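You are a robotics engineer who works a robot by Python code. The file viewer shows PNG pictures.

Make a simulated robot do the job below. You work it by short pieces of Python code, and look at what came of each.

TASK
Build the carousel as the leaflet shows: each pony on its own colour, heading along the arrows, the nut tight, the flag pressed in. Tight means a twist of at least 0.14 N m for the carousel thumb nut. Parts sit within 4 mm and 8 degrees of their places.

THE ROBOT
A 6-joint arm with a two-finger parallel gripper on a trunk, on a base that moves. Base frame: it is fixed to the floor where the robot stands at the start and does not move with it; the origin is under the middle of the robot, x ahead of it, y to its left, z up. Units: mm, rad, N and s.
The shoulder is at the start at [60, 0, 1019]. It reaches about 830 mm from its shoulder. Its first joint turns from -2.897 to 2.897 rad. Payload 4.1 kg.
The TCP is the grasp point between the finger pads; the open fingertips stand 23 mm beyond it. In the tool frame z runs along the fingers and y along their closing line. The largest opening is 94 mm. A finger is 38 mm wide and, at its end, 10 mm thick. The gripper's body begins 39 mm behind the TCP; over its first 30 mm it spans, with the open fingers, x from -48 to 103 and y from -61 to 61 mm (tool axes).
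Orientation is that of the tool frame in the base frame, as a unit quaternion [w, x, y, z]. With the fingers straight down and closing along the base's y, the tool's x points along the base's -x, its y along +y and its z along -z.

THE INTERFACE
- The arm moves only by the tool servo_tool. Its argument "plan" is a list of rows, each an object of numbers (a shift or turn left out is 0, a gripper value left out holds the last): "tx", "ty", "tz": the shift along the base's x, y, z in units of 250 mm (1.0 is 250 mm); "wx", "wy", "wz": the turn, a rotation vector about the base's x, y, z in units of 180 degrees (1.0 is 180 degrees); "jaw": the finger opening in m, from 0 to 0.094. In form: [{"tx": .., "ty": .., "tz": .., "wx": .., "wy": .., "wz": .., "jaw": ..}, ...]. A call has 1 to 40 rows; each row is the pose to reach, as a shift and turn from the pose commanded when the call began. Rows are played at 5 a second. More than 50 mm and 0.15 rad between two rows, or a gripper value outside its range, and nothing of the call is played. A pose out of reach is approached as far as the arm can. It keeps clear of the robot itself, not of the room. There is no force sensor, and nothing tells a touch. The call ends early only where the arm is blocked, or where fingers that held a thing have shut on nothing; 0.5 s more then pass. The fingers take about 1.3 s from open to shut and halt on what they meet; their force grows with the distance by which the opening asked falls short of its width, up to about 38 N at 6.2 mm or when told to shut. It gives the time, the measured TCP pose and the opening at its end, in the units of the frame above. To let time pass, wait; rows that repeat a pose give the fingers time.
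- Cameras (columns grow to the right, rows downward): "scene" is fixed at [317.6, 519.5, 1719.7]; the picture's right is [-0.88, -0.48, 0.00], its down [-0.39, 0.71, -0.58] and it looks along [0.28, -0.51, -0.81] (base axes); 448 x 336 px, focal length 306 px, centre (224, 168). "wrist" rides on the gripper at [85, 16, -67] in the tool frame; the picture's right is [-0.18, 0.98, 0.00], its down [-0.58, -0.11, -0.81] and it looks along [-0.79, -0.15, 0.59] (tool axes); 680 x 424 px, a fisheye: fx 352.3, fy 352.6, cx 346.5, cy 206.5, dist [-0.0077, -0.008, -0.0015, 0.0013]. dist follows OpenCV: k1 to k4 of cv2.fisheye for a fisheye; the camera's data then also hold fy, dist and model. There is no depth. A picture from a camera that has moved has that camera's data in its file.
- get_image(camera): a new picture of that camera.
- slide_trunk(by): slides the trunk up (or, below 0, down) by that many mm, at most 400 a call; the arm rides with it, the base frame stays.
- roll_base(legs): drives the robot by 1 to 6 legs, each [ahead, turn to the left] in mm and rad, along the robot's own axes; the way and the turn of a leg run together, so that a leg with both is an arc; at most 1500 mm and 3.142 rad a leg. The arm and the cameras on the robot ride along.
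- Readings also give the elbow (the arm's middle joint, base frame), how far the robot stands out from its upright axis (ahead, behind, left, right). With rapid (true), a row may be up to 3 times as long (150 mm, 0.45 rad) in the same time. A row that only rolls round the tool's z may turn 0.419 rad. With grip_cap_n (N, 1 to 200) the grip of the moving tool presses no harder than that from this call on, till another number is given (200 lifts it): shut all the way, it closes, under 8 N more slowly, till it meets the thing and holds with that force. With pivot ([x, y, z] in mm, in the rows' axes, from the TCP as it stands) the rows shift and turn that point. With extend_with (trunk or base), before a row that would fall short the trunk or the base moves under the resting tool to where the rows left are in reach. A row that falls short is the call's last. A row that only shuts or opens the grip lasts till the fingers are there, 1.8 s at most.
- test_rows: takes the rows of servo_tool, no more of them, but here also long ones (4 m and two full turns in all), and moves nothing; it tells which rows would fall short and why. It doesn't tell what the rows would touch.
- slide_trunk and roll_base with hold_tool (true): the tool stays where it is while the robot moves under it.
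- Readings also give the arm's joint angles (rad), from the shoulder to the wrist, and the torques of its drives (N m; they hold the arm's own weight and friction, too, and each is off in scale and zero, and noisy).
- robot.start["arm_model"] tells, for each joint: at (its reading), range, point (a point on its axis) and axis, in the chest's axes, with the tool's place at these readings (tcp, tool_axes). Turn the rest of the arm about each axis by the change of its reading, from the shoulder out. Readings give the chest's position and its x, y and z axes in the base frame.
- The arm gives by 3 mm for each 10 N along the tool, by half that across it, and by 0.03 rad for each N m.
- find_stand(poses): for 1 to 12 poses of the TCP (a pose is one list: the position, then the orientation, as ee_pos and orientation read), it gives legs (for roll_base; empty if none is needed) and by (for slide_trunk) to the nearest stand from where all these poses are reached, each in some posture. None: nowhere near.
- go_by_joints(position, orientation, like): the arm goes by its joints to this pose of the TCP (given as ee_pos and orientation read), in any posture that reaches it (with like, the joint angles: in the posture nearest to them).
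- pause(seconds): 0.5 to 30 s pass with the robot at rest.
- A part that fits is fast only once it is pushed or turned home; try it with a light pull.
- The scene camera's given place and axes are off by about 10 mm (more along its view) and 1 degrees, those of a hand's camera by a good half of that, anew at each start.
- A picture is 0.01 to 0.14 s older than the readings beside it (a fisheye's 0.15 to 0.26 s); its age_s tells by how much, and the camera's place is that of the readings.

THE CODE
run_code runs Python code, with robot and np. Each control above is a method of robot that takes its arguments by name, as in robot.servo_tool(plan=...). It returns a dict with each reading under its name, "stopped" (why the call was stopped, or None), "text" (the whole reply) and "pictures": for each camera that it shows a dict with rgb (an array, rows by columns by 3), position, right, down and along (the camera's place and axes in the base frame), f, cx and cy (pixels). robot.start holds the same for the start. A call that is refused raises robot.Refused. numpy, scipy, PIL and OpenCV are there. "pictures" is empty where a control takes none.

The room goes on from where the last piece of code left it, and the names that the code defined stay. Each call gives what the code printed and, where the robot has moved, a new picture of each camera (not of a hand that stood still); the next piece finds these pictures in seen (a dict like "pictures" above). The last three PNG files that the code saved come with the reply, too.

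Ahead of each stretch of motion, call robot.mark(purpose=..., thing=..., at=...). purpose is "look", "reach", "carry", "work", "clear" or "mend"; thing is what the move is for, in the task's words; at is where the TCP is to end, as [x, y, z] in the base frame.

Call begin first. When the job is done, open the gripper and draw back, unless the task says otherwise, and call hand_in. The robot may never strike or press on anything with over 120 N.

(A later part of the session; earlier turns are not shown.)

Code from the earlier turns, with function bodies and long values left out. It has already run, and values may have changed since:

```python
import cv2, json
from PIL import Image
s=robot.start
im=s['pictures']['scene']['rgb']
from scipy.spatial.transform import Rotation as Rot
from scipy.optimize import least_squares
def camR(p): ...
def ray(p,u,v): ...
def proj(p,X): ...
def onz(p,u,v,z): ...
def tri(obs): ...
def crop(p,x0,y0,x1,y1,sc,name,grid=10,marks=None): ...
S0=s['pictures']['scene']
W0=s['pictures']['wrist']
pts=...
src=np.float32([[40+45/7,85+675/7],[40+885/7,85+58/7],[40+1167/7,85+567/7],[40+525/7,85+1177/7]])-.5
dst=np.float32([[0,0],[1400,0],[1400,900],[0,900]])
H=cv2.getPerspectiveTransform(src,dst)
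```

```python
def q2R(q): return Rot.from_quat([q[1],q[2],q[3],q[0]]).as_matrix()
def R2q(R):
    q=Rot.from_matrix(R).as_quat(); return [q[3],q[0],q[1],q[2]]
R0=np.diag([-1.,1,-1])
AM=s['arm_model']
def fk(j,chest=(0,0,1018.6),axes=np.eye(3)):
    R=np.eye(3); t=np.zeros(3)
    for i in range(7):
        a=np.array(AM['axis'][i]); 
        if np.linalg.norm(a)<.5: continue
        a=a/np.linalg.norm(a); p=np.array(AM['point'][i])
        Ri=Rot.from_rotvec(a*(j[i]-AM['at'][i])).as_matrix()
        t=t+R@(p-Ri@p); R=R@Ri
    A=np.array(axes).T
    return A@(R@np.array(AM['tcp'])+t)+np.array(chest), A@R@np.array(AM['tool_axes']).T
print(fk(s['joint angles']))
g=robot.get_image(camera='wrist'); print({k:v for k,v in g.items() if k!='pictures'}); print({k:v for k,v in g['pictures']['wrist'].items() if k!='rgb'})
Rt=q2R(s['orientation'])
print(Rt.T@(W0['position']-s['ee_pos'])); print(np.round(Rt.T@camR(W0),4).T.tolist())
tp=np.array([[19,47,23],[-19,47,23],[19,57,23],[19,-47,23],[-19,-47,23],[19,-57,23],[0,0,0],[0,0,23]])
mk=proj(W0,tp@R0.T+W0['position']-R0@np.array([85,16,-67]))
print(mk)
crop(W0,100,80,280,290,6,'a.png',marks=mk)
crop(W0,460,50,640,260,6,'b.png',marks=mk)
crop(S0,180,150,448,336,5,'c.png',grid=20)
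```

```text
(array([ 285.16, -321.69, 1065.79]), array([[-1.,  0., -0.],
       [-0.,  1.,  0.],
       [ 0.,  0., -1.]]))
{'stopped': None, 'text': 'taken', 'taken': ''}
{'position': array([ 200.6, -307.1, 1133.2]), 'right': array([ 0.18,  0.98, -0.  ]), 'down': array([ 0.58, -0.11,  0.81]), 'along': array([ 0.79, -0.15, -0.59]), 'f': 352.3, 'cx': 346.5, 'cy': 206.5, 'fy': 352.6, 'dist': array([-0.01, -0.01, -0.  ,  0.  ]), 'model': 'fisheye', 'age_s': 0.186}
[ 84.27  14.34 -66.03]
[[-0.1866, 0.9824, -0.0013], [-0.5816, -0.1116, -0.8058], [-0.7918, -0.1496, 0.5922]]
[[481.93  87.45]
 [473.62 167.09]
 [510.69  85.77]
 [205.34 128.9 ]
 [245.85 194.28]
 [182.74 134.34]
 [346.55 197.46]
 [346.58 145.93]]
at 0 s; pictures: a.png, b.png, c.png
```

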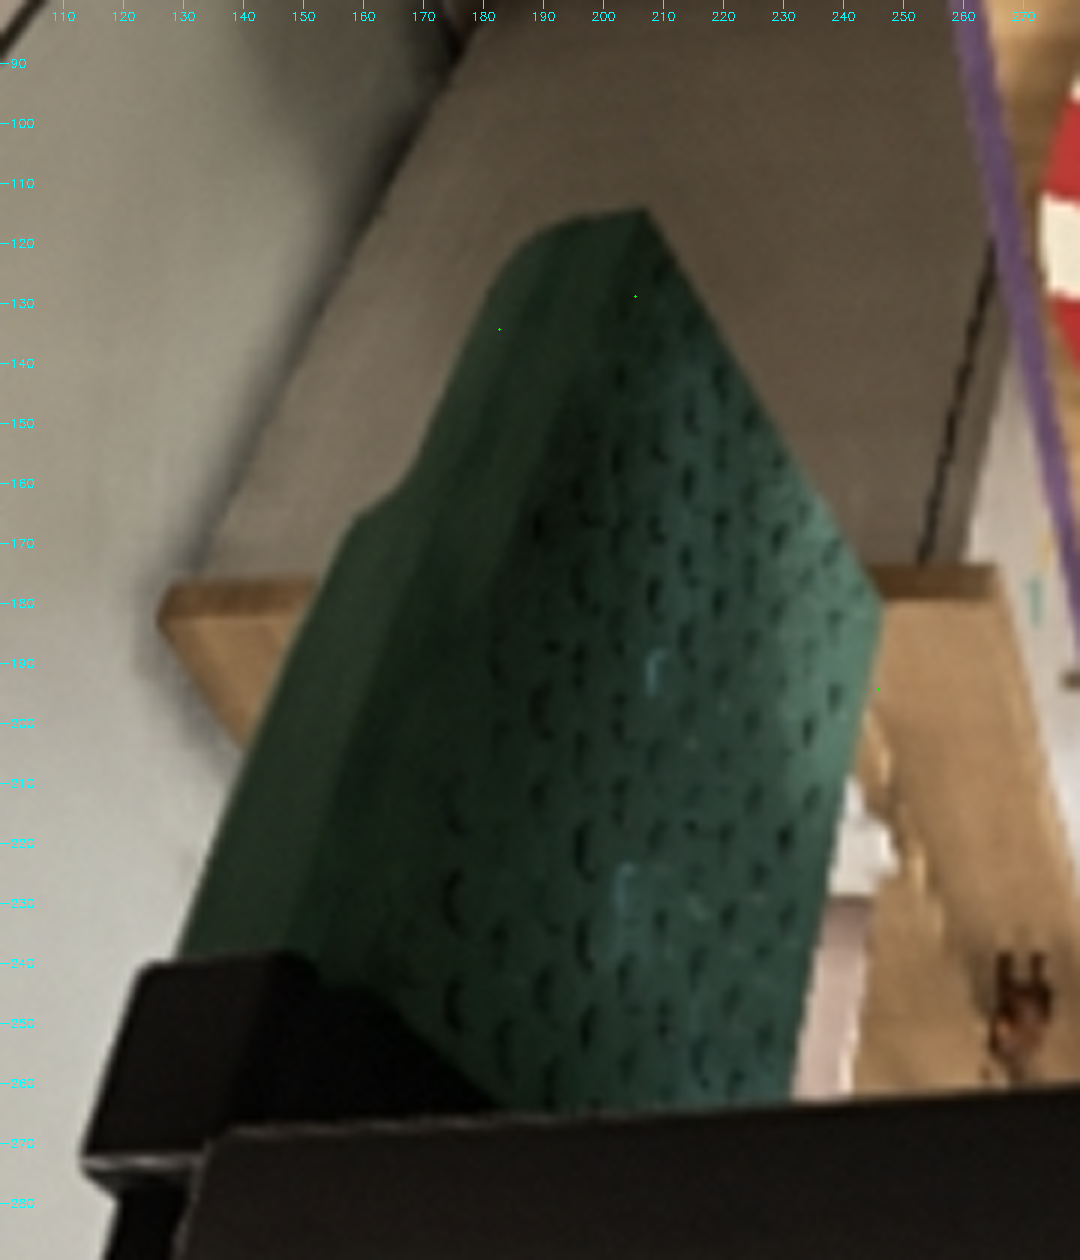

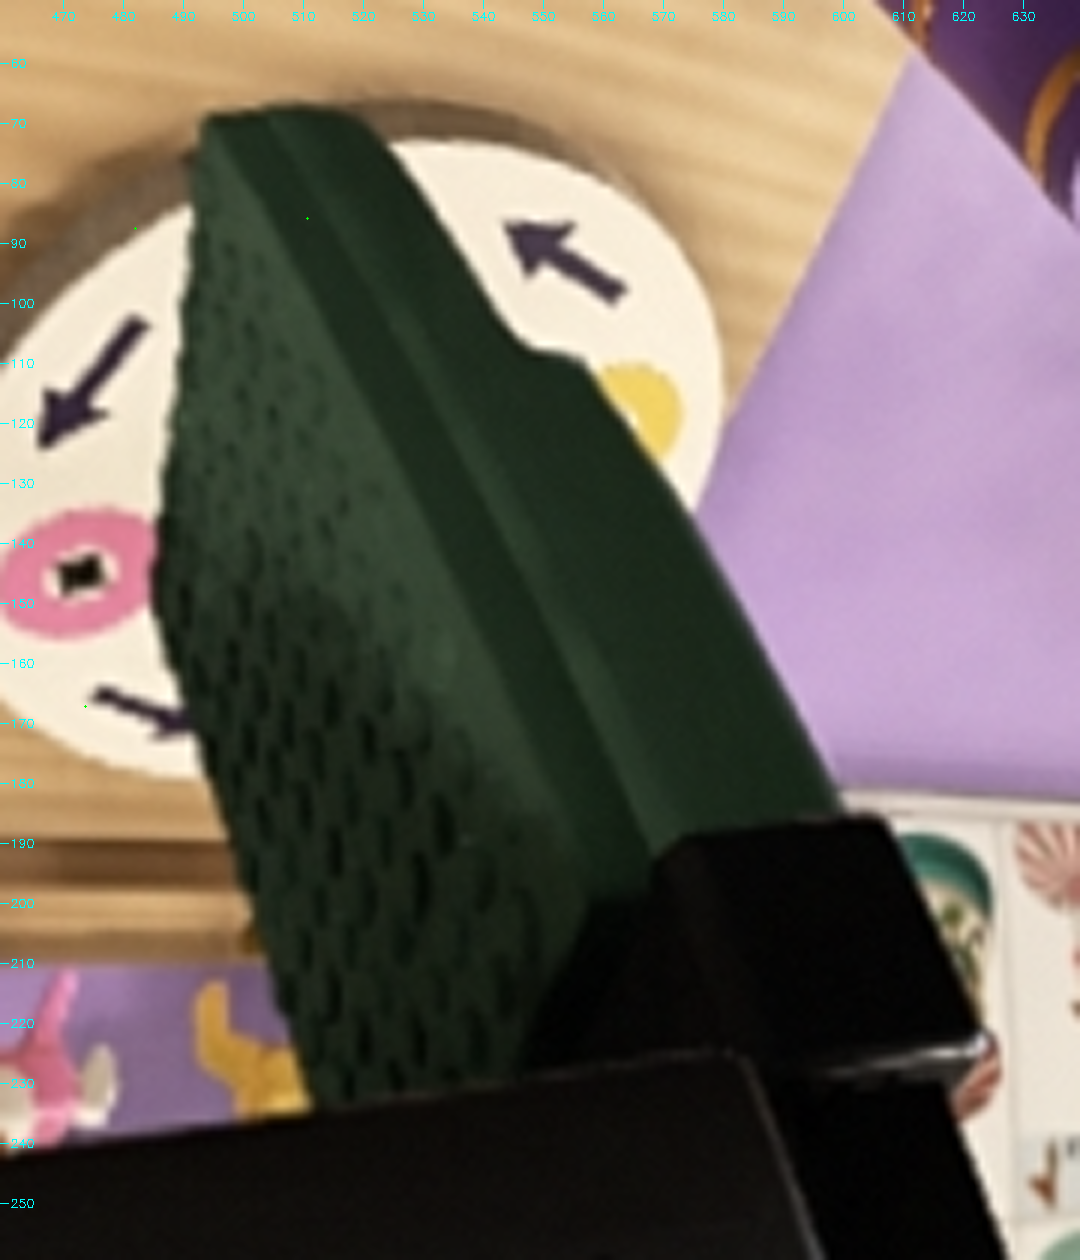

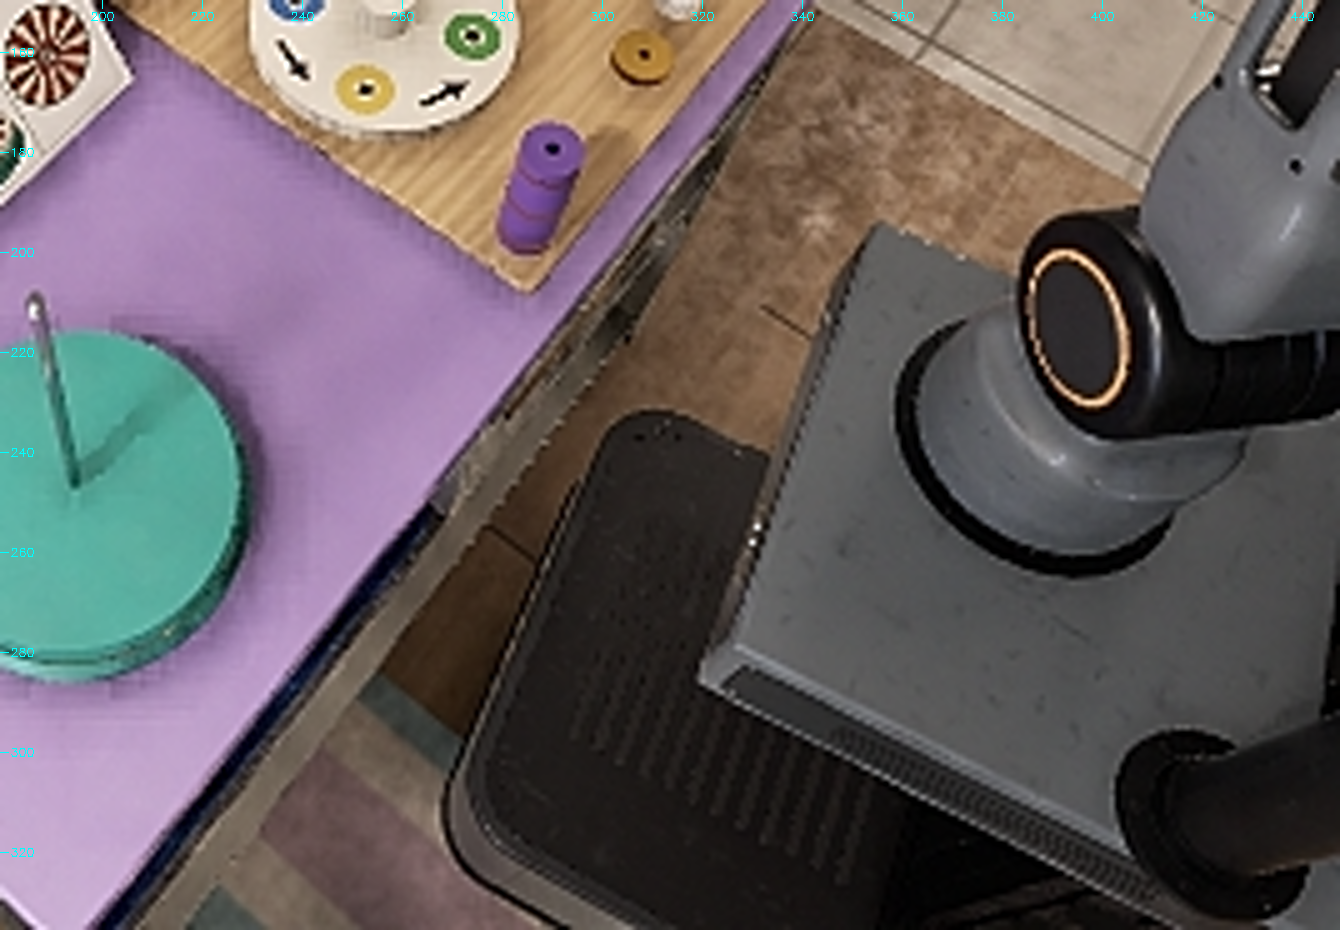

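```python
MC0=np.array([85.,16,-67]); 
MR0=R0.T@camR(W0)   # nominal camera axes in the tool frame
def rv(v): return Rot.from_rotvec(v).as_matrix()
def mkcam(p,pos,R):
    q=dict(p); q['position']=pos; q['right'],q['down'],q['along']=R.T; return q
corr={'washer':((308.4,160.4),(479,10)),'nut':((316.4,145.8),(424.1,17.1)),'canopy':((291.4,108.8),(355.8,157.8)),'cA':((299.9,127.5),(377.5,90.9)),'cB':((275.6,122.9),(403.3,146.5)),'cC':((279.6,106.2),(336.5,166.3)),'cD':((302.6,110.8),(302.3,118.5)),'pinkhole':((259.8,139.4),(472.7,145.1)),'col':((290.1,179.2),(651.8,77.5)),'tray':((284.8,207.4),(628.3,15.6)),'rack':((270.9,92),(302.1,196))}
fing=np.array([[19,47,23],[-19,47,23],[19,-47,23],[-19,-47,23.]]); fobs=np.array([(493.3,68.3),(484.5,146),(207,114),(246.5,181)])
P0=np.array([285.1,-321.8,1066.2])
names=list(corr)
def res(x):
    W=mkcam(W0,P0+R0@(MC0+x[:3]),R0@rv(x[3:6])@MR0)
    S=mkcam(S0,S0['position']+x[6:9],rv(x[9:12])@camR(S0))
    X=x[12:].reshape(-1,3)
    r=[x[:3]/4,x[3:6]/.007,x[6:9]/10,x[9:12]/.017]
    r.append(((proj(W,P0+fing@R0.T)-fobs)/1.5).ravel())
    r.append(((proj(S,P0+np.array([[19,57,23],[-19,57,23]])@R0.T)-np.array([(363,108.2),(350.8,104)]))/.7).ravel())
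    r.append(((proj(S,X)-np.array([corr[k][0] for k in names]))/.3).ravel())
    r.append(((proj(W,X)-np.array([corr[k][1] for k in names]))/.5).ravel())
    c=X[3:7]; r.append((c[:,2]-c[:,2].mean())/.3); r.append((c.mean(0)-X[2])[:2]/.3)
    return np.concatenate(r)
x0=np.concatenate([np.zeros(12)]+[tri([(S0,*corr[k][0]),(W0,*corr[k][1])])[0] for k in names])
o=least_squares(res,x0,x_scale='jac'); x=o.x
print(o.cost,x[:3],np.degrees(x[3:6]),x[6:9],np.degrees(x[9:12])); print(o.fun)
for k,X in zip(names,x[12:].reshape(-1,3)): print(k,X)
W=mkcam(W0,P0+R0@(MC0+x[:3]),R0@rv(x[3:6])@MR0); S=mkcam(S0,S0['position']+x[6:9],rv(x[9:12])@camR(S0))
xcal=x[:12].copy()
zt=x[12:].reshape(-1,3)[9,2]
for k,(u,v,dz) in {'axle foot':(194.5,246.5,25),'yellow foot':(216,138,20),'pink foot':(233,123,20),'green foot':(249,109,20),'blue foot':(264,95.5,20),'plat':(256.5,154.2,15),'table fr':(353,134.5,-5),'table fl':(196,335,-5),'leaf bl':(115,253,-5),'leaf br':(206,165.5,-5)}.items():
    print(k,onz(S,u,v,zt+dz))
for z in (100,200,300): print('base front',onz(S,300,237,z),onz(S,272,305,z))
print('cabinet foot',onz(S,305,216,0),onz(S,256,283,0))
```

```text
15.753490706263424 [-5.75 -3.45 -0.56] [-0.2  -0.59  0.35] [ 0.65  1.07 -5.74] [ 1.67  0.65 -0.03]
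[-1.44 -0.86 -0.14 -0.5  -1.48  0.87  0.07  0.11 -0.57  1.71  0.67 -0.04 -0.52 -1.12 -0.77  3.21 -0.1  -1.5   1.35  0.13  0.56  0.33  0.23  0.28 -0.41 -0.49
 -0.2  -0.27 -0.09  0.   -0.11  0.75 -0.15  0.16  0.16  0.01  0.37 -1.02 -0.03 -0.07 -0.37 -0.42  0.42  0.39  0.06  0.81  0.1  -0.32  0.04 -0.15 -0.06  0.01
 -0.23  0.13 -0.09 -0.08  0.06  0.09  0.39 -0.16  0.02 -0.04  0.18 -0.29 -0.19  0.37 -0.24  0.44  0.1   0.06 -0.03 -0.13  0.02 -0.02]
washer [ 358.29 -198.27  792.8 ]
nut [ 353.63 -260.42  812.26]
canopy [ 497.03 -353.58  852.94]
cA [ 439.4  -317.97  809.12]
cB [ 532.68 -296.19  809.11]
cC [ 554.05 -389.2   809.08]
cD [ 462.03 -410.97  809.05]
pinkhole [ 555.22 -198.88  798.99]
col [380.12 -26.   889.51]
tray [361.54  15.71 780.77]
rack [ 622.41 -459.87  798.5 ]
axle foot [553.18 282.71 805.77]
yellow foot [ 705.93 -124.04  800.77]
pink foot [ 683.88 -223.34  800.77]
green foot [ 661.32 -322.98  800.77]
blue foot [ 639.63 -425.03  800.77]
plat [ 537.18 -131.08  795.77]
table fr [ 245.36 -415.03  775.77]
table fl [428.8  482.84 775.77]
leaf bl [768.2  410.26 775.77]
leaf br [684.96  -9.29 775.77]
base front [ 251.94 -224.12  100.  ] [249.17 168.79 100.  ]
base front [ 256.04 -177.98  200.  ] [253.45 190.59 200.  ]
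base front [ 260.15 -131.84  300.  ] [257.73 212.38 300.  ]
cabinet foot [ 268.44 -411.24    0.  ] [364.42  86.88   0.  ]
at 0 s; pictures: none, as the robot has not moved
```

```python
import time, pickle
V={}
def pose_est(r,W):
    Pf,Rf=fk(r['joint angles'],r['chest position'],r['chest axes'])
    Re=q2R(r['orientation']); Rc=camR(W)@MR0.T
    Pc=W['position']-Rc@MC0
    return dict(Pe=np.array(r['ee_pos']),Re=Re,Pf=Pf,Rf=Rf,Pc=Pc,Rc=Rc)
def ypr(R):
    a=Rot.from_matrix(R@R0.T).as_euler('ZYX',degrees=True); return np.array([a[0],-a[1],a[2]])
def Rof(a): return Rot.from_euler('ZYX',[a[0],-a[1],a[2]],degrees=True).as_matrix()@R0
CMD=None
def snap(name,r):
    W=robot.get_image(camera='wrist')['pictures']['wrist']; S_=robot.get_image(camera='scene')['pictures']['scene']
    d=dict(W=W,S=S_,r={k:v for k,v in r.items() if k!='pictures'},cmd=None if CMD is None else CMD.copy(),**pose_est(r,W)); V[name]=d
    print(name,'stopped',r['stopped'],'width',r['width'],'clock',r['clock'])
    print(' cmd',d['cmd']); print(' ee ',d['Pe'],ypr(d['Re'])); print(' fk ',d['Pf'],ypr(d['Rf'])); print(' cam',d['Pc'],ypr(d['Rc']))
    print(' j',r['joint angles'],'tq',r['joint torques'],'chest',r['chest position'])
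    return d
snap('start',s)
robot.mark(purpose='reach',thing='carousel parts on the tray',at=[271,-377,1066])
r=robot.roll_base(legs=[[55,-0.197]])
print(r['text'])
snap('rolled',r)
print(V['rolled']['S']['position'])
```

```text
start stopped None width 93.9 clock 0.0
 cmd None
 ee  [ 284.9 -321.4 1067.2] [ 0.11 -0.   -0.11]
 fk  [ 285.16 -321.49 1065.79] [ 0.   -0.02  0.02]
 cam [ 285.6 -323.1 1066.2] [ 0. -0.  0.]
 j [0.96, 0.091, 0.0, 1.836, 0.0, 1.215, -0.96] tq [0.02, -10.34, -0.48, -6.81, -0.15, 0.31, 0.22] chest [0.0, 0.2, 1018.6]
clock: 1.6
ee_pos: [272.7, -376.3, 1066.9]
orientation: [0.0, 0.096, 0.995, -0.001]
width: 93.9
joint angles: [0.962, 0.091, 0.0, 1.836, 0.0, 1.215, -0.962]
joint torques: [-0.04, -10.11, -0.2, -6.82, -0.08, 0.2, 0.18]
elbow: [140.5, -73.1, 1325.7]
trunk travel left (down, up): [-449.0, 141.0]
robot x, y, heading: [57.1, -8.2, -0.192]
stands out: [337.0, 262.0, 275.0, 383.0]
chest position: [55.4, -4.5, 1018.7]
chest axes: [[0.9813, -0.1927, -0.0001], [0.1927, 0.9813, 0.0], [0.0001, 0.0, 1.0]]
rolled stopped None width 93.9 clock 1.6
 cmd None
 ee  [ 272.7 -376.3 1066.9] [-11.02   0.01  -0.11]
 fk  [ 272.52 -375.45 1065.86] [-11.11  -0.02   0.02]
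 cam [ 272.62 -375.42 1065.12] [-11.12  -0.03   0.15]
 j [0.962, 0.091, 0.0, 1.836, 0.0, 1.215, -0.962] tq [-0.04, -10.11, -0.2, -6.82, -0.08, 0.2, 0.18] chest [55.4, -4.5, 1018.7]
[ 317.6  519.5 1719.7]
at 2 s; pictures: scene, wrist
```

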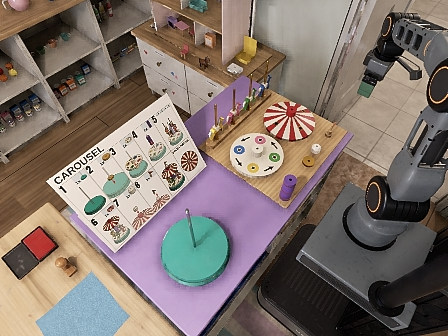

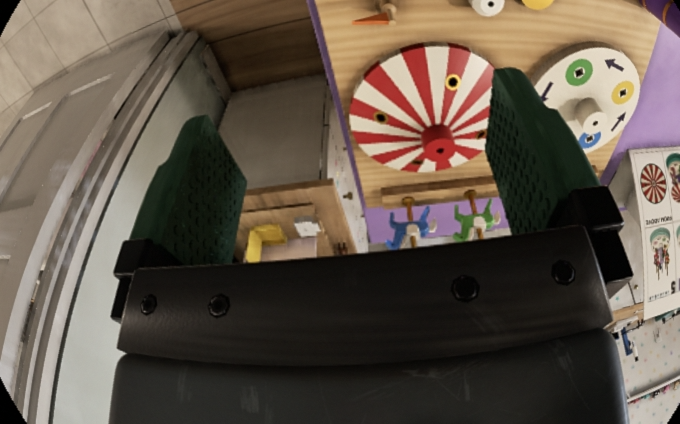

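```python
CMD=np.array([272.6,-375.7,1066.0,-11.1,0,0,94.])
def wp(pos=None,yaw=None,tilt=None,roll=None,jaw=None,v=220,d=None,w=36):
    return dict(pos=pos,yaw=yaw,tilt=tilt,roll=roll,jaw=jaw,v=v,d=d,w=w)
def mkpath(wps,win=0.6):
    cur=CMD.copy(); T=[0]; Q=[cur.copy()]
    for w in wps:
        n=cur.copy()
        if w['pos'] is not None: n[:3]=w['pos']
        if w['d'] is not None: n[:3]+=w['d']
        for i,k in enumerate(('yaw','tilt','roll','jaw')):
            if w[k] is not None: n[3+i]=w[k]
        t=max(np.linalg.norm(n[:3]-cur[:3])/w['v'],np.linalg.norm(n[3:6]-cur[3:6])/w['w'],abs(n[6]-cur[6])/70,0.02)
        T.append(T[-1]+t); Q.append(n); cur=n
    Q=np.array(Q); tot=T[-1]+win; n=int(np.ceil(tot/0.2-1e-6)); out=[]
    for i in range(1,n+1):
        ts=tot*i/n-np.linspace(0,win,31)
        out.append([np.interp(ts,T,Q[:,k]).mean() for k in range(7)])
    return np.array(out)
def rows(path,jaw=True):
    Rc=Rof(CMD[3:6]); pl=[]
    usej=jaw and np.abs(path[:,6]-CMD[6]).max()>1e-6
    for q in path:
        t=(q[:3]-CMD[:3])/250; w=Rot.from_matrix(Rof(q[3:6])@Rc.T).as_rotvec()/np.pi
        d=dict(tx=float(t[0]),ty=float(t[1]),tz=float(t[2]),wx=float(w[0]),wy=float(w[1]),wz=float(w[2]))
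        if usej: d['jaw']=float(np.clip(q[6],0,94)/1000)
        pl.append(d)
    return pl
def play(path,name=None,**kw):
    global CMD,last
    r=robot.servo_tool(plan=rows(path),**kw); last=r
    CMD=path[-1].copy()
    if r['stopped']: print('!!! STOPPED',r['text'])
    if name: snap(name,r)
    if r['stopped']: raise RuntimeError('stopped')
    return r
def move(*wps,name=None,win=0.6,**kw): return play(mkpath(wps,win),name,**kw)
def test(*wps):
    p=mkpath(wps); print(len(p),robot.test_rows(plan=rows(p))['text'])
def grip(j,name=None,n=1,**kw):
    global CMD,last
    r=robot.servo_tool(plan=[dict(jaw=j/1000)]*n,**kw); last=r; CMD[6]=j
    if name: snap(name,r)
    return r
test(wp([335,-250,970],yaw=35,jaw=76),wp([358,-198,880],yaw=60,jaw=64))
robot.mark(purpose='reach',thing='carousel washer',at=[358,-198,806])
r=move(wp([335,-250,970],yaw=35,jaw=76),name='w1'); print(r['text'])
move(wp([358,-198,880],yaw=60,jaw=64),name='w2')
crop(V['w1']['W'],0,0,680,300,2,'a.png',grid=40)
crop(V['w2']['W'],0,0,680,300,2,'b.png',grid=40)
crop(V['rolled']['W'],0,0,680,340,2,'c.png',grid=40)
```

```text
13 every row is in reach
w1 stopped None width 76.7 clock 4.1
 cmd [ 335. -250.  970.   35.    0.    0.   76.]
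 ee  [ 334.2 -250.5  970.3] [34.91  0.22 -0.07]
 fk  [ 334.7  -249.62  970.28] [34.84  0.1  -0.13]
 cam [ 333.7  -249.54  970.36] [34.88  0.24  0.02]
 j [0.62, 0.0, 0.0, 2.251, 0.002, 0.888, -1.424] tq [-0.01, -7.44, -0.15, -5.99, -0.18, 0.28, 0.2] chest [55.2, -4.4, 1018.7]
clock: 4.1
ee_pos: [334.2, -250.5, 970.3]
orientation: [0.002, -0.3, 0.954, 0.0]
width: 76.7
joint angles: [0.62, 0.0, 0.0, 2.251, 0.002, 0.888, -1.424]
joint torques: [-0.01, -7.44, -0.15, -5.99, -0.18, 0.28, 0.2]
elbow: [139.6, -43.7, 1332.1]
joints allow a turn about the tool's z of: [4.363, -1.571]
trunk travel left (down, up): [-449.0, 141.0]
robot x, y, heading: [57.1, -8.2, -0.192]
stands out: [377.0, 262.0, 275.0, 268.0]
chest position: [55.2, -4.4, 1018.7]
chest axes: [[0.9811, -0.1934, 0.0], [0.1934, 0.9811, 0.0], [0.0, 0.0, 1.0]]
w2 stopped None width 64.1 clock 5.8
 cmd [ 358. -198.  880.   60.    0.    0.   64.]
 ee  [ 356.5 -197.3  881.4] [60.    0.11  0.2 ]
 fk  [ 357.27 -197.45  880.15] [59.92  0.08  0.13]
 cam [ 356.72 -197.43  881.01] [59.92  0.09  0.08]
 j [0.447, 0.175, 0.0, 2.391, 0.002, 0.578, -1.689] tq [0.13, -9.31, -0.45, -3.98, -0.05, 0.16, 0.13] chest [55.3, -4.4, 1018.8]
at 6 s; pictures: scene, wrist, a.png, b.png, c.png
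```

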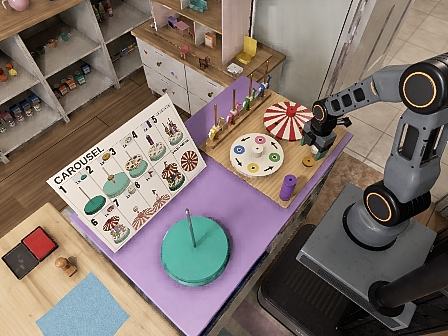

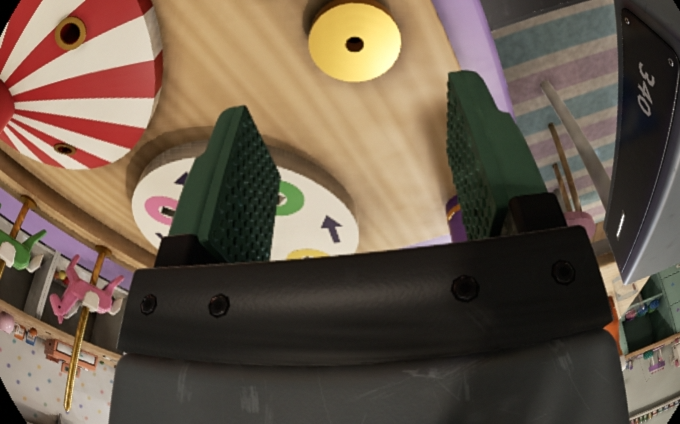

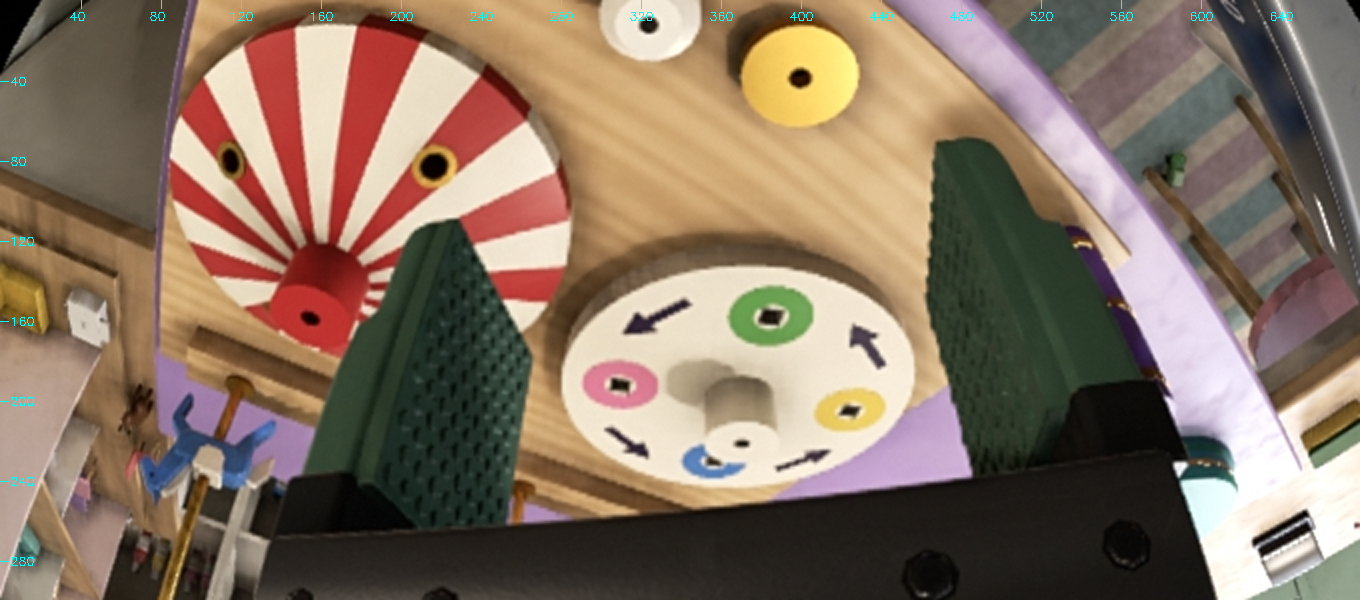

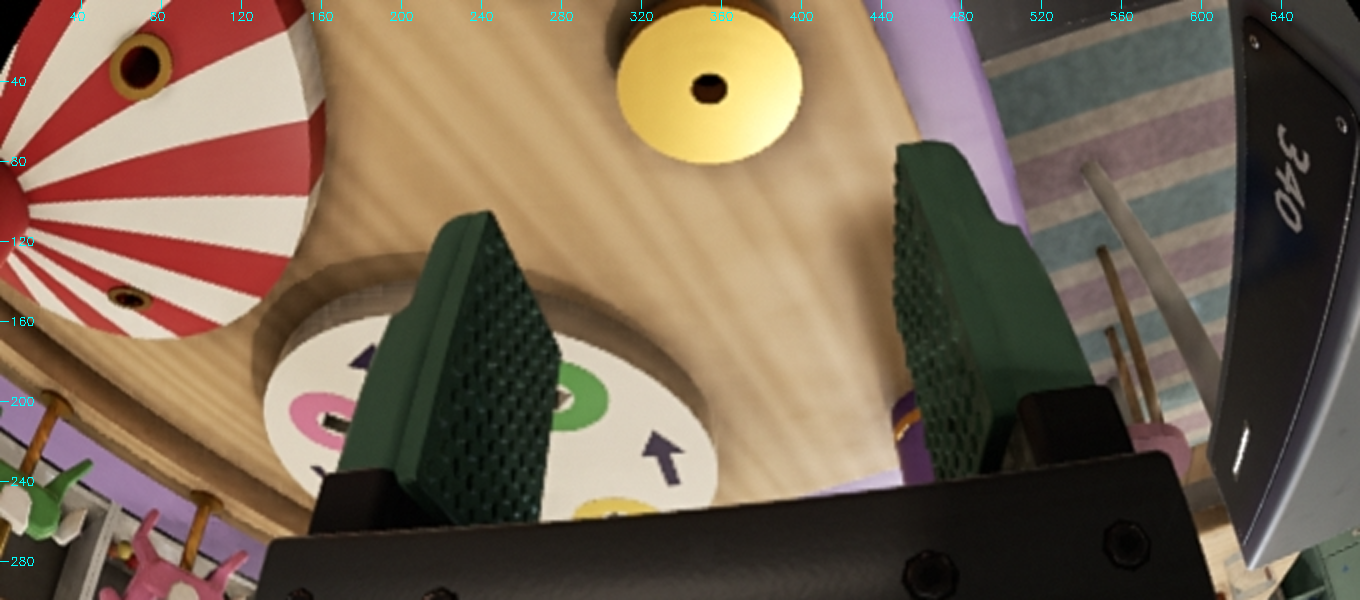

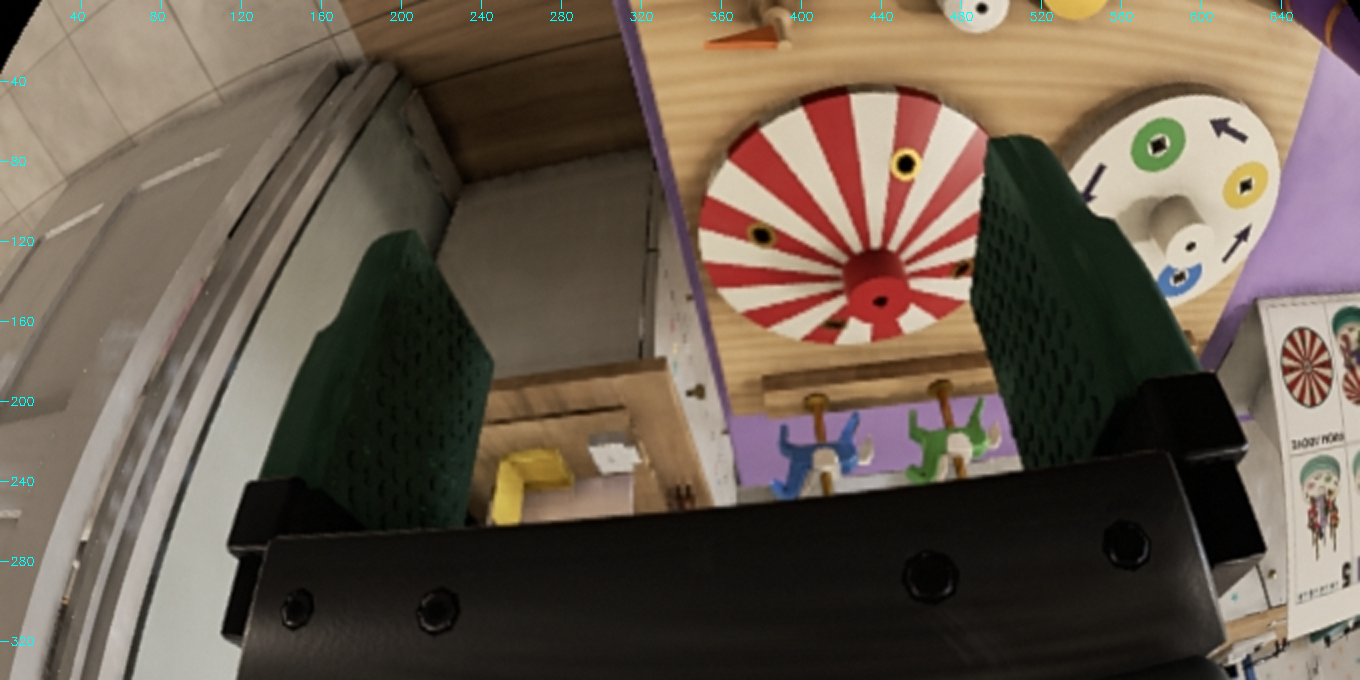

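```python
from scipy import ndimage as ndi
def dark(p,u,v,rad,ch=None):
    im=p['rgb'].astype(float); g=im.max(2) if ch is None else im[:,:,ch]
    for _ in range(3):
        xs=np.arange(-rad,rad+.01,.2); X,Y=np.meshgrid(xs,xs); m=np.hypot(X,Y)<=rad
        G=ndi.map_coordinates(g,[Y+v,X+u],order=3,mode='nearest')
        lo=G[np.hypot(X,Y)<=rad*.6].min(); hi=np.percentile(G[m&(np.hypot(X,Y)>rad*.75)],40)
        b=(G<lo+.5*(hi-lo))&m; L,n=ndi.label(b); k=np.argmax(np.bincount(L[b&(np.hypot(X,Y)<=rad*.6)])); b=ndi.binary_fill_holes(L==k)
        u+=X[b].mean(); v+=Y[b].mean()
    return np.array([u,v])
OBS={}  # (view,point)->(uv,sigma)
def addd(view,d,sc=1):
    for k,(u,v,rad) in d.items():
        p=S0 if view=='S' else V[view]['W']
        u0,v0=(u+.5)/sc-.5,(v+.5)/sc-.5
        uv=dark(p,u0,v0,rad); OBS[view,k]=(uv,.25 if view=='S' else .35)
        if np.hypot(uv[0]-u0,uv[1]-v0)>1.2: print('moved',view,k,uv-(u0,v0))
addd('S',{k:(*corr[k][0],2.5) for k in ('washer','nut','canopy','cA','cB','pinkhole','col')})
addd('S',{'greenhole':(274,156.7,2.5),'yellowhole':(252.7,167.3,2.5),'bluehole':(238.8,149.3,2),'plat':(256.7,148,2.5)})
addd('start',{k:(*corr[k][1],6.5) for k in ('washer','nut','canopy','cA','cB','cD','pinkhole','col')})
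addd('rolled',{'nut':(982,8,6),'canopy':(880,301,6),'cA':(905,164,7),'cD':(762,234,6.5),'greenhole':(1158,145,6),'yellowhole':(1246,186,6),'bluehole':(1179,277,4.5),'plat':(1190,246,5)},2)
addd('w1',{'nut':(648,24,8),'washer':(799,77,9),'canopy':(310,318,8),'cA':(433,165,10),'cD':(231,159,8),'greenhole':(771,316,8),'yellowhole':(849,410,7),'pinkhole':(620,384,7),'plat':(742,442,7)},2)
addd('w2',{'washer':(709,88,14),'cA':(139,65,15),'cB':(129,298,9)},2)
OBS['S','tray']=(np.array((284.8,207.4)),.7); OBS['start','tray']=(np.array((628.3,15.6)),1); OBS['w1','tray']=(np.array((565.5,128.5)),1)
def toolpose(d):
    P=.6*d['Pf']+.2*d['Pe']+.2*d['Pc']
    R=Rot.from_matrix([d['Rf'],d['Re'],d['Rc']]).mean([.5,.25,.25]).as_matrix()
    return P,R
FOBS=[(93.9,fobs),(76.7,np.array([(936,141),(925,297),(457,218),(532,352)])/2-.25),(64.1,np.array([(897,145),(893,303),(490,210),(561,348)])/2-.25)]
PT={}; CAL=np.concatenate([xcal,[0,0,0,19,0]]); EXTRA=[]
def cams(c,view,dl=np.zeros(6)):
    if view=='S': return mkcam(S0,S0['position']+c[6:9],rv(c[9:12])@camR(S0))
    d=V[view]
    if 'P' not in d: d['P'],d['R']=toolpose(d)
    P=d['P']+dl[:3]; R=rv(dl[3:])@d['R']
    W=mkcam(d['W'],P+R@(MC0+c[:3]),R@rv(c[3:6])@MR0)
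    W['f']=W['f']*(1+c[12]); W['fy']=W['fy']*(1+c[12]); W['cx']=W['cx']+c[13]; W['cy']=W['cy']+c[14]; W['P']=P; W['R']=R
    return W
DL={}
def C(view): return cams(CAL,view,DL.get(view,np.zeros(6)))
def BA(verbose=True):
    global CAL
    views=sorted({v for v,_ in OBS if v!='S'}); pts=sorted({k for _,k in OBS if sum(1 for a in OBS if a[1]==k)>1})
    for k in pts:
        if k not in PT: PT[k]=tri([(C(v),*OBS[v,kk][0]) for v,kk in OBS if kk==k])[0]
    nv=len(views); nc=len(CAL)
    byv={v:[k for vv,k in OBS if vv==v and k in pts] for v in views+['S']}
    def res(x,ret=False):
        c=x[:nc]; dl=x[nc:nc+6*nv].reshape(-1,6); X=dict(zip(pts,x[nc+6*nv:].reshape(-1,3)))
        r=[c[:3]/6,c[3:6]/.01,c[6:9]/12,c[9:12]/.02,c[12:15]/[.003,1,1],[(c[15]-19)/1,c[16]/.7],(dl/[.4,.4,.4,.001,.001,.001]).ravel()]
        T=mkcam(W0,MC0+c[:3],rv(c[3:6])@MR0); T['f']*=1+c[12]; T['fy']*=1+c[12]; T['cx']+=c[13]; T['cy']+=c[14]
        out={}
        for w,fo in FOBS:
            h=w/2+c[16]; e=proj(T,[[c[15],h,23],[-c[15],h,23],[c[15],-h,23],[-c[15],-h,23]])-fo; r.append(e.ravel()/1.5); out['f',w]=e.ravel()
        cs={}
        for i,v in enumerate(views+['S']):
            cs[v]=cams(c,v,dl[i] if v!='S' else None)
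            if not byv[v]: continue
            e=np.atleast_2d(proj(cs[v],[X[k] for k in byv[v]]))-np.array([OBS[v,k][0] for k in byv[v]])
            r.append((e/np.array([OBS[v,k][1] for k in byv[v]])[:,None]).ravel())
            for k,ee in zip(byv[v],e): out[v,k]=ee
        for f in EXTRA: r.append(np.ravel(f(X,cs)))
        return out if ret else np.concatenate(r)
    x0=np.concatenate([CAL]+[DL.get(v,np.zeros(6)) for v in views]+[PT[k] for k in pts])
    o=least_squares(res,x0,x_scale='jac',loss='soft_l1',f_scale=2); x=o.x
    sd=np.sqrt(np.diag(np.linalg.inv(o.jac.T@o.jac)))
    CAL=x[:nc]
    for i,v in enumerate(views): DL[v]=x[nc+6*i:nc+6*i+6]
    print('cost',o.cost,len(o.fun)-len(x)); print('mount',MC0+CAL[:3],sd[:3],np.degrees(CAL[3:6]),np.degrees(sd[3:6]),'intr',CAL[12]*100,CAL[13:]); print('scene',CAL[6:9],np.degrees(CAL[9:12]))
    for i,k in enumerate(pts):
        j=nc+6*nv+3*i; PT[k]=x[j:j+3]
        if verbose: print(k,PT[k],sd[j:j+3])
    if verbose:
        for v in views: print(v,DL[v][:3],np.degrees(DL[v][3:]))
    for k,e in res(x,True).items():
        if np.abs(e).max()>.7: print('res',k,e)
BA()
```

```text
cost 22.793868413037124 69
mount [ 79.07  11.49 -68.81] [1.01 0.61 1.05] [-0.67 -0.45  0.08] [0.17 0.16 0.24] intr -0.1146836831090791 [ 0.27  0.72 17.87  0.74]
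scene [-0.94  0.47 -0.72] [1.91 0.8  0.17]
bluehole [ 602.9  -113.73  800.34] [2.12 2.19 2.14]
cA [ 438.64 -315.12  809.4 ] [1.49 0.9  1.96]
cB [ 530.8  -292.02  809.98] [1.99 1.26 2.11]
cD [ 460.13 -407.77  810.45] [2.28 1.06 2.62]
canopy [ 496.25 -350.61  853.11] [1.97 1.   2.07]
col [378.27 -22.82 891.52] [1.38 2.29 1.91]
greenhole [ 473.34 -145.66  799.9 ] [1.5  1.63 2.04]
nut [ 352.28 -257.82  812.91] [1.15 0.81 2.21]
pinkhole [ 553.68 -195.1   799.69] [1.94 1.64 2.16]
plat [ 538.55 -129.49  830.23] [1.83 1.86 1.96]
tray [357.4   19.6  784.33] [1.54 2.99 2.73]
washer [ 356.49 -195.34  793.52] [0.93 1.13 2.11]
yellowhole [522.16 -64.87 800.72] [1.71 2.17 2.04]
rolled [-0.2  -0.38 -0.12] [-0.03  0.02 -0.02]
start [0.01 0.16 0.14] [ 0.01 -0.02  0.03]
w1 [-0.04  1.19 -0.44] [0.03 0.01 0.08]
w2 [ 0.25 -0.61  0.4 ] [-0.01 -0.01 -0.07]
res ('f', 93.9) [-0.27  0.26 -0.38  1.4   0.2  -0.22 -0.51 -1.83]
res ('f', 76.7) [-0.33  0.03  0.59  1.41  0.64 -0.42 -0.6   0.34]
res ('f', 64.1) [-0.22 -0.34  0.63  0.19  0.93 -0.4  -0.51  0.07]
res ('w1', 'tray') [-0.88  0.04]
at 6 s; pictures: none, as the robot has not moved
```

```python
def circ(c,r,a0=0,a1=360,n=60):
    a=np.radians(np.linspace(a0,a1,n)); return np.stack([c[0]+r*np.cos(a),c[1]+r*np.sin(a),np.full(n,c[2])],1)
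def edges(p,uv,nrm,rng=3,minc=12):
    im=p['rgb'].astype(float); ts=np.arange(-rng-1,rng+1.01,.1); out=[]; ok=[]
    Y=im@[.3,.59,.11]
    chs=[Y]+[.35*(im[:,:,k]-Y) for k in (0,2)]
    P=uv[:,None,:]+ts[None,:,None]*nrm[:,None,:]
    G=np.stack([ndi.gaussian_filter1d(ndi.map_coordinates(c,[P[...,1],P[...,0]],order=3,mode='nearest'),4,axis=1,order=1)*10 for c in chs],-1)
    G=np.linalg.norm(G,axis=-1)[:,10:-10]; i=G.argmax(1)
    e=P[np.arange(len(uv)),i+10]
    ok=(G.max(1)>minc/3)&(i>0)&(i<G.shape[1]-1)&(e[:,0]>1)&(e[:,1]>1)&(e[:,0]<im.shape[1]-2)&(e[:,1]<im.shape[0]-2)
    return e,ok
def fitcurves(model,x0,rngs=(4,2.5,1.5),minc=12,prior=None,quiet=False):
    """model(x)-> list of (cam, Nx3 curve)"""
    x=np.array(x0,float)
    for rng in rngs:
        D=[]
        for p,X in model(x):
            uv=proj(p,X); t=np.gradient(uv,axis=0); n=np.stack([t[:,1],-t[:,0]],1); n/=np.linalg.norm(n,axis=1)[:,None]
            e,ok=edges(p,uv,n,rng,minc); D.append((e,n,ok))
        def f(x):
            r=[((proj(p,X)-e)*n).sum(1)[ok] for (p,X),(e,n,ok) in zip(model(x),D)]
            if prior is not None: r.append(np.ravel(prior(x)))
            return np.concatenate(r)
        o=least_squares(f,x,loss='cauchy',f_scale=.4); x=o.x
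    if not quiet: print('  fit n',len(o.fun),'med',np.round(np.median(np.abs(o.fun)),2),'in',np.round(np.mean(np.abs(o.fun)<.6),2),x)
    return x
def facing(p,c): return np.degrees(np.arctan2(p['position'][1]-c[1],p['position'][0]-c[0]))
c1,c2,c0=C('w1'),C('w2'),C('start')
xw=fitcurves(lambda x:[(c,circ(x[:3],x[3])) for c in (c0,c1,c2)],[*PT['washer'],22.5])
a1=facing(c1,xw)
xb=fitcurves(lambda x:[(c1,circ([xw[0],xw[1],x[0]],xw[3],a1-50,a1+50))],[783],rngs=(1.5,1.5))
crop(c1,355,0,445,75,10,'a.png',marks=proj(c1,np.vstack([circ(xw,xw[3]),circ([xw[0],xw[1],xb[0]],xw[3])])))
crop(c2,295,0,415,90,8,'b.png',marks=proj(c2,np.vstack([circ(xw,xw[3]),circ(xw,4.5,n=12),circ([xw[0],xw[1],xb[0]],xw[3])])))
print('washer in tool',c2['R'].T@(xw[:3]-c2['P']))
cs=C('S')
for z in (800,810): 
    A=onz(cs,194.5,246.3,z); print(A,[(h,proj(cs,[A[0],A[1],h])) for h in (980,1000,1020)])
```

```text
fit n 160 med 0.2 in 0.98 [ 356.44 -195.26  793.5    22.47]
  fit n 49 med 0.19 in 0.94 [784.12]
washer in tool [-1.86  1.9  87.48]
[552.93 283.89 800.  ] [(980, array([188.67, 222.71])), (1000, array([187.88, 219.53])), (1020, array([187.06, 216.2 ]))]
[550.36 286.46 810.  ] [(980, array([188.98, 223.97])), (1000, array([188.19, 220.8 ])), (1020, array([187.38, 217.5 ]))]
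at 6 s; pictures: a.png, b.png
```

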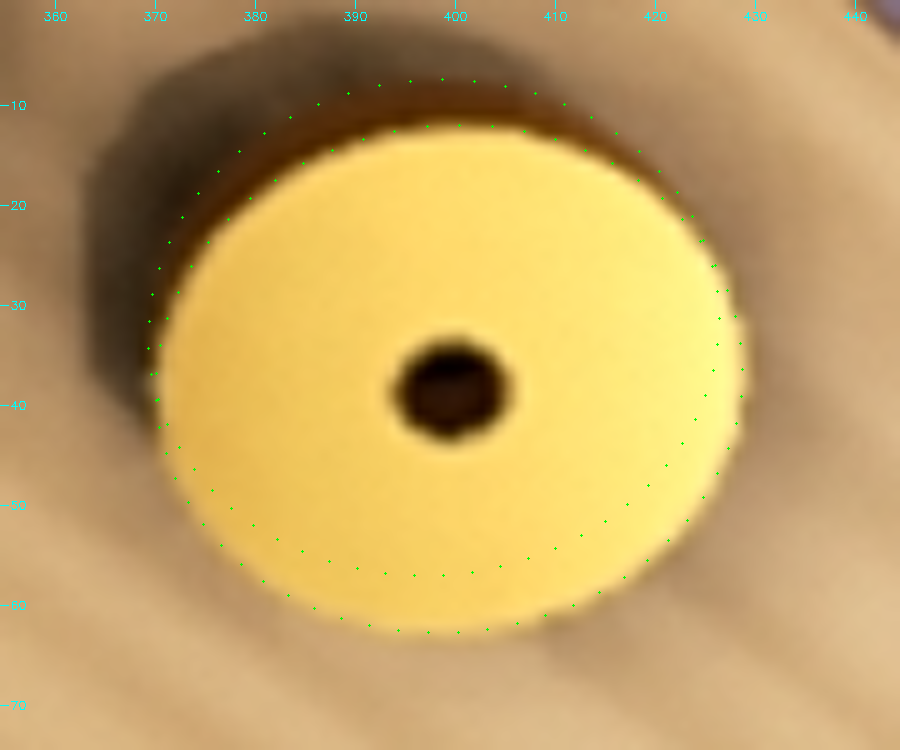

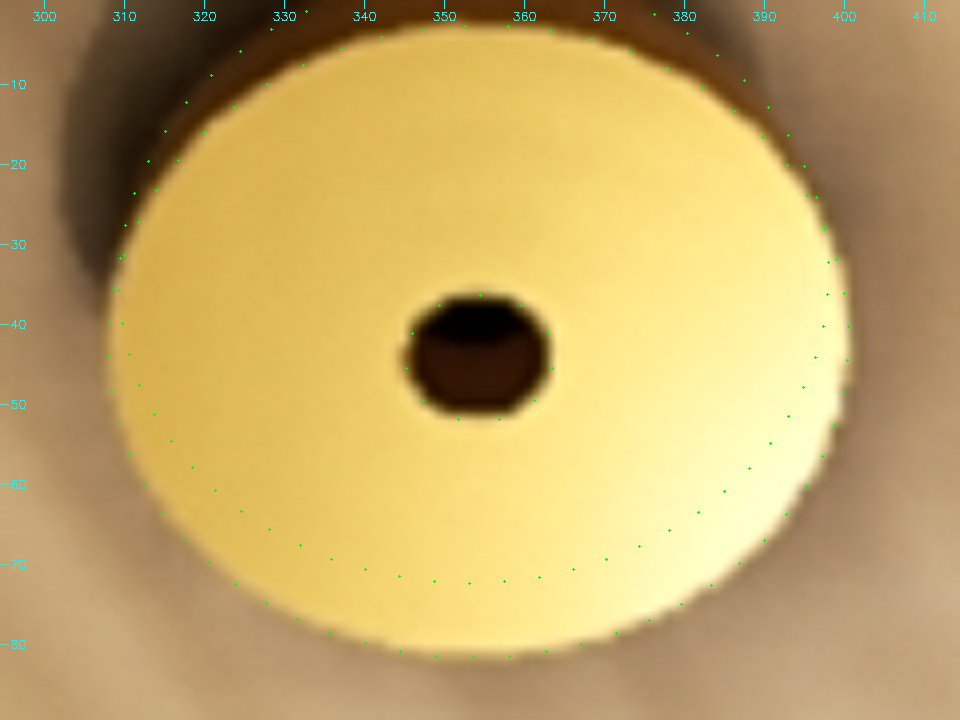

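```python
def boxedges(x0,x1,y0,y1,z0,z1):
    P=np.array([[x,y,z] for x in (x0,x1) for y in (y0,y1) for z in (z0,z1)],float)
    return [(P[i],P[j]) for i in range(8) for j in range(i+1,8) if bin(i^j).count('1')==1]
def handview(view,sc=8,half=60):
    d=V[view]; P,R=toolpose(d); cs=C('S'); c=proj(cs,P+R@[15,0,-85]); x0=int(np.clip(c[0]-half,0,448-2*half)); y0=int(np.clip(c[1]-half,0,336-2*half))
    im=cv2.resize(d['S']['rgb'][y0:y0+2*half,x0:x0+2*half],None,fx=sc,fy=sc,interpolation=cv2.INTER_CUBIC)
    im=(255*(im/255.)**.6).astype(np.uint8)
    E=boxedges(-19,19,-d['r']['width']/2-10,d['r']['width']/2+10,-39,23)+boxedges(-48,103,-61,61,-69,-39)
    for a,b in E:
        u=(proj(cs,[P+R@a,P+R@b])-[x0,y0]+.5)*sc; cv2.line(im,tuple(u[0].astype(int)),tuple(u[1].astype(int)),(255,255,0),1)
    for a in (MC0,MC0+CAL[:3],[0,0,-177],[-48,0,-69]):
        u=(proj(cs,P+R@a)-[x0,y0]+.5)*sc; cv2.circle(im,tuple(u.astype(int)),3,(255,0,0),-1)
    return im
Image.fromarray(np.hstack([handview('start',7,55),handview('rolled',7,55)])).save('a.png')
Image.fromarray(np.hstack([handview('w1',7,55),handview('w2',7,55)])).save('b.png')
JI=[0,1,3,4,5,6]
def ik(P,R,j0,rd=None,dz=0):
    rd=rd or last; ch=np.array(rd['chest position'])+[0,0,dz]; j=np.array(j0,float)
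    def f(x):
        jj=j.copy(); jj[JI]=x; p,r=fk(jj,ch,rd['chest axes'])
        return np.concatenate([p-P,200*Rot.from_matrix(r@R.T).as_rotvec(),.01*(x-j[JI])])
    o=least_squares(f,j[JI]); j=j.copy(); j[JI]=o.x
    return j,np.linalg.norm(o.fun[:6])
def chain(poses,j0=None,dz=0,n=6):
    j=np.array(last['joint angles'] if j0 is None else j0); cur=CMD[:6].copy() if j0 is None else np.array(poses[0],float); rg=np.array(AM['range'])
    for q in poses:
        q=np.array(q,float); m=9
        for t in np.linspace(0,1,n+1)[1:]:
            a=cur+(q-cur)*t; j,e=ik(a[:3],Rof(a[3:6]),j,dz=dz); m=min(m,np.minimum(j-rg[:,0],rg[:,1]-j)[JI].min())
        print(q,'j',j[JI],'err %.1f margin %.2f'%(e,m),'wrist',q[:3]-177*Rof(q[3:6])[:,2]); cur=q
    return j
chain([[362,-190,850,45,-65,0],[362,-190,813,45,-65,0],[362,-190,960,45,-65,0],[500,200,1110,110,-65,0],[545,290,1110,135,-65,0],[545,290,840,135,-65,0],[500,335,870,135,-65,0],[430,200,930,110,-65,0],[538,-100,880,90,-65,0],[538,-125,830,90,-65,0],[538,-125,1130,90,-65,0],[545,290,1140,135,-65,0],[378,-20,870,80,-65,0],[378,-20,1170,80,-65,0],[545,290,1180,135,-65,0]])
```

```text
[ 362. -190.  850.   45.  -65.    0.] j [-0.03  0.7   2.13 -0.86  1.33 -0.26] err 0.0 margin 0.17 wrist [475.43 -76.57 924.8 ]
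[ 362. -190.  813.   45.  -65.    0.] j [-0.03  0.81  2.09 -0.88  1.28 -0.2 ] err 0.0 margin 0.44 wrist [475.43 -76.57 887.8 ]
[ 362. -190.  960.   45.  -65.    0.] j [-0.03  0.38  2.17 -0.83  1.51 -0.47] err 0.0 margin 0.39 wrist [ 475.43  -76.57 1034.8 ]
[ 500.  200. 1110.  110.  -65.    0.] j [-1.03  0.46  1.52 -0.96  1.8  -0.99] err 0.0 margin 0.21 wrist [ 445.13  350.74 1184.8 ]
[ 545.  290. 1110.  135.  -65.    0.] j [-1.12  0.56  1.35 -1.12  1.55 -1.2 ] err 0.0 margin 0.24 wrist [ 431.57  403.43 1184.8 ]
[545. 290. 840. 135. -65.   0.] j [-1.12  1.02  1.44 -1.19  1.32 -0.7 ] err 0.0 margin 0.51 wrist [431.57 403.43 914.8 ]
[500. 335. 870. 135. -65.   0.] j [-1.23  0.98  1.4  -1.09  1.42 -0.74] err 0.0 margin 0.58 wrist [386.57 448.43 944.8 ]
[430. 200. 930. 110. -65.   0.] j [-1.15  0.64  1.84 -0.84  1.55 -0.53] err 0.0 margin 0.45 wrist [ 375.13  350.74 1004.8 ]
[ 538. -100.  880.   90.  -65.    0.] j [-0.37  0.72  1.91 -1.2   1.28 -0.53] err 0.0 margin 0.52 wrist [538.    60.42 954.8 ]
[ 538. -125.  830.   90.  -65.    0.] j [-0.32  0.85  1.88 -1.28  1.22 -0.44] err 0.0 margin 0.66 wrist [538.    35.42 904.8 ]
[ 538. -125. 1130.   90.  -65.    0.] j [-0.32  0.23  1.78 -1.13  1.49 -1.12] err 0.0 margin 0.52 wrist [ 538.     35.42 1204.8 ]
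[ 545.  290. 1140.  135.  -65.    0.] j [-1.12  0.54  1.3  -1.11  1.58 -1.27] err 0.0 margin 0.42 wrist [ 431.57  403.43 1214.8 ]
[378. -20. 870.  80. -65.   0.] j [-0.68  0.59  2.28 -0.83  1.31 -0.23] err 0.0 margin 0.29 wrist [405.86 137.98 944.8 ]
[ 378.  -20. 1170.   80.  -65.    0.] j [-0.68 -0.11  2.05 -0.88  1.94 -0.91] err 0.0 margin 0.06 wrist [ 405.86  137.98 1244.8 ]
[ 545.  290. 1180.  135.  -65.    0.] j [-1.12  0.52  1.2  -1.12  1.63 -1.37] err 0.0 margin 0.08 wrist [ 431.57  403.43 1254.8 ]
at 6 s; pictures: a.png, b.png
```

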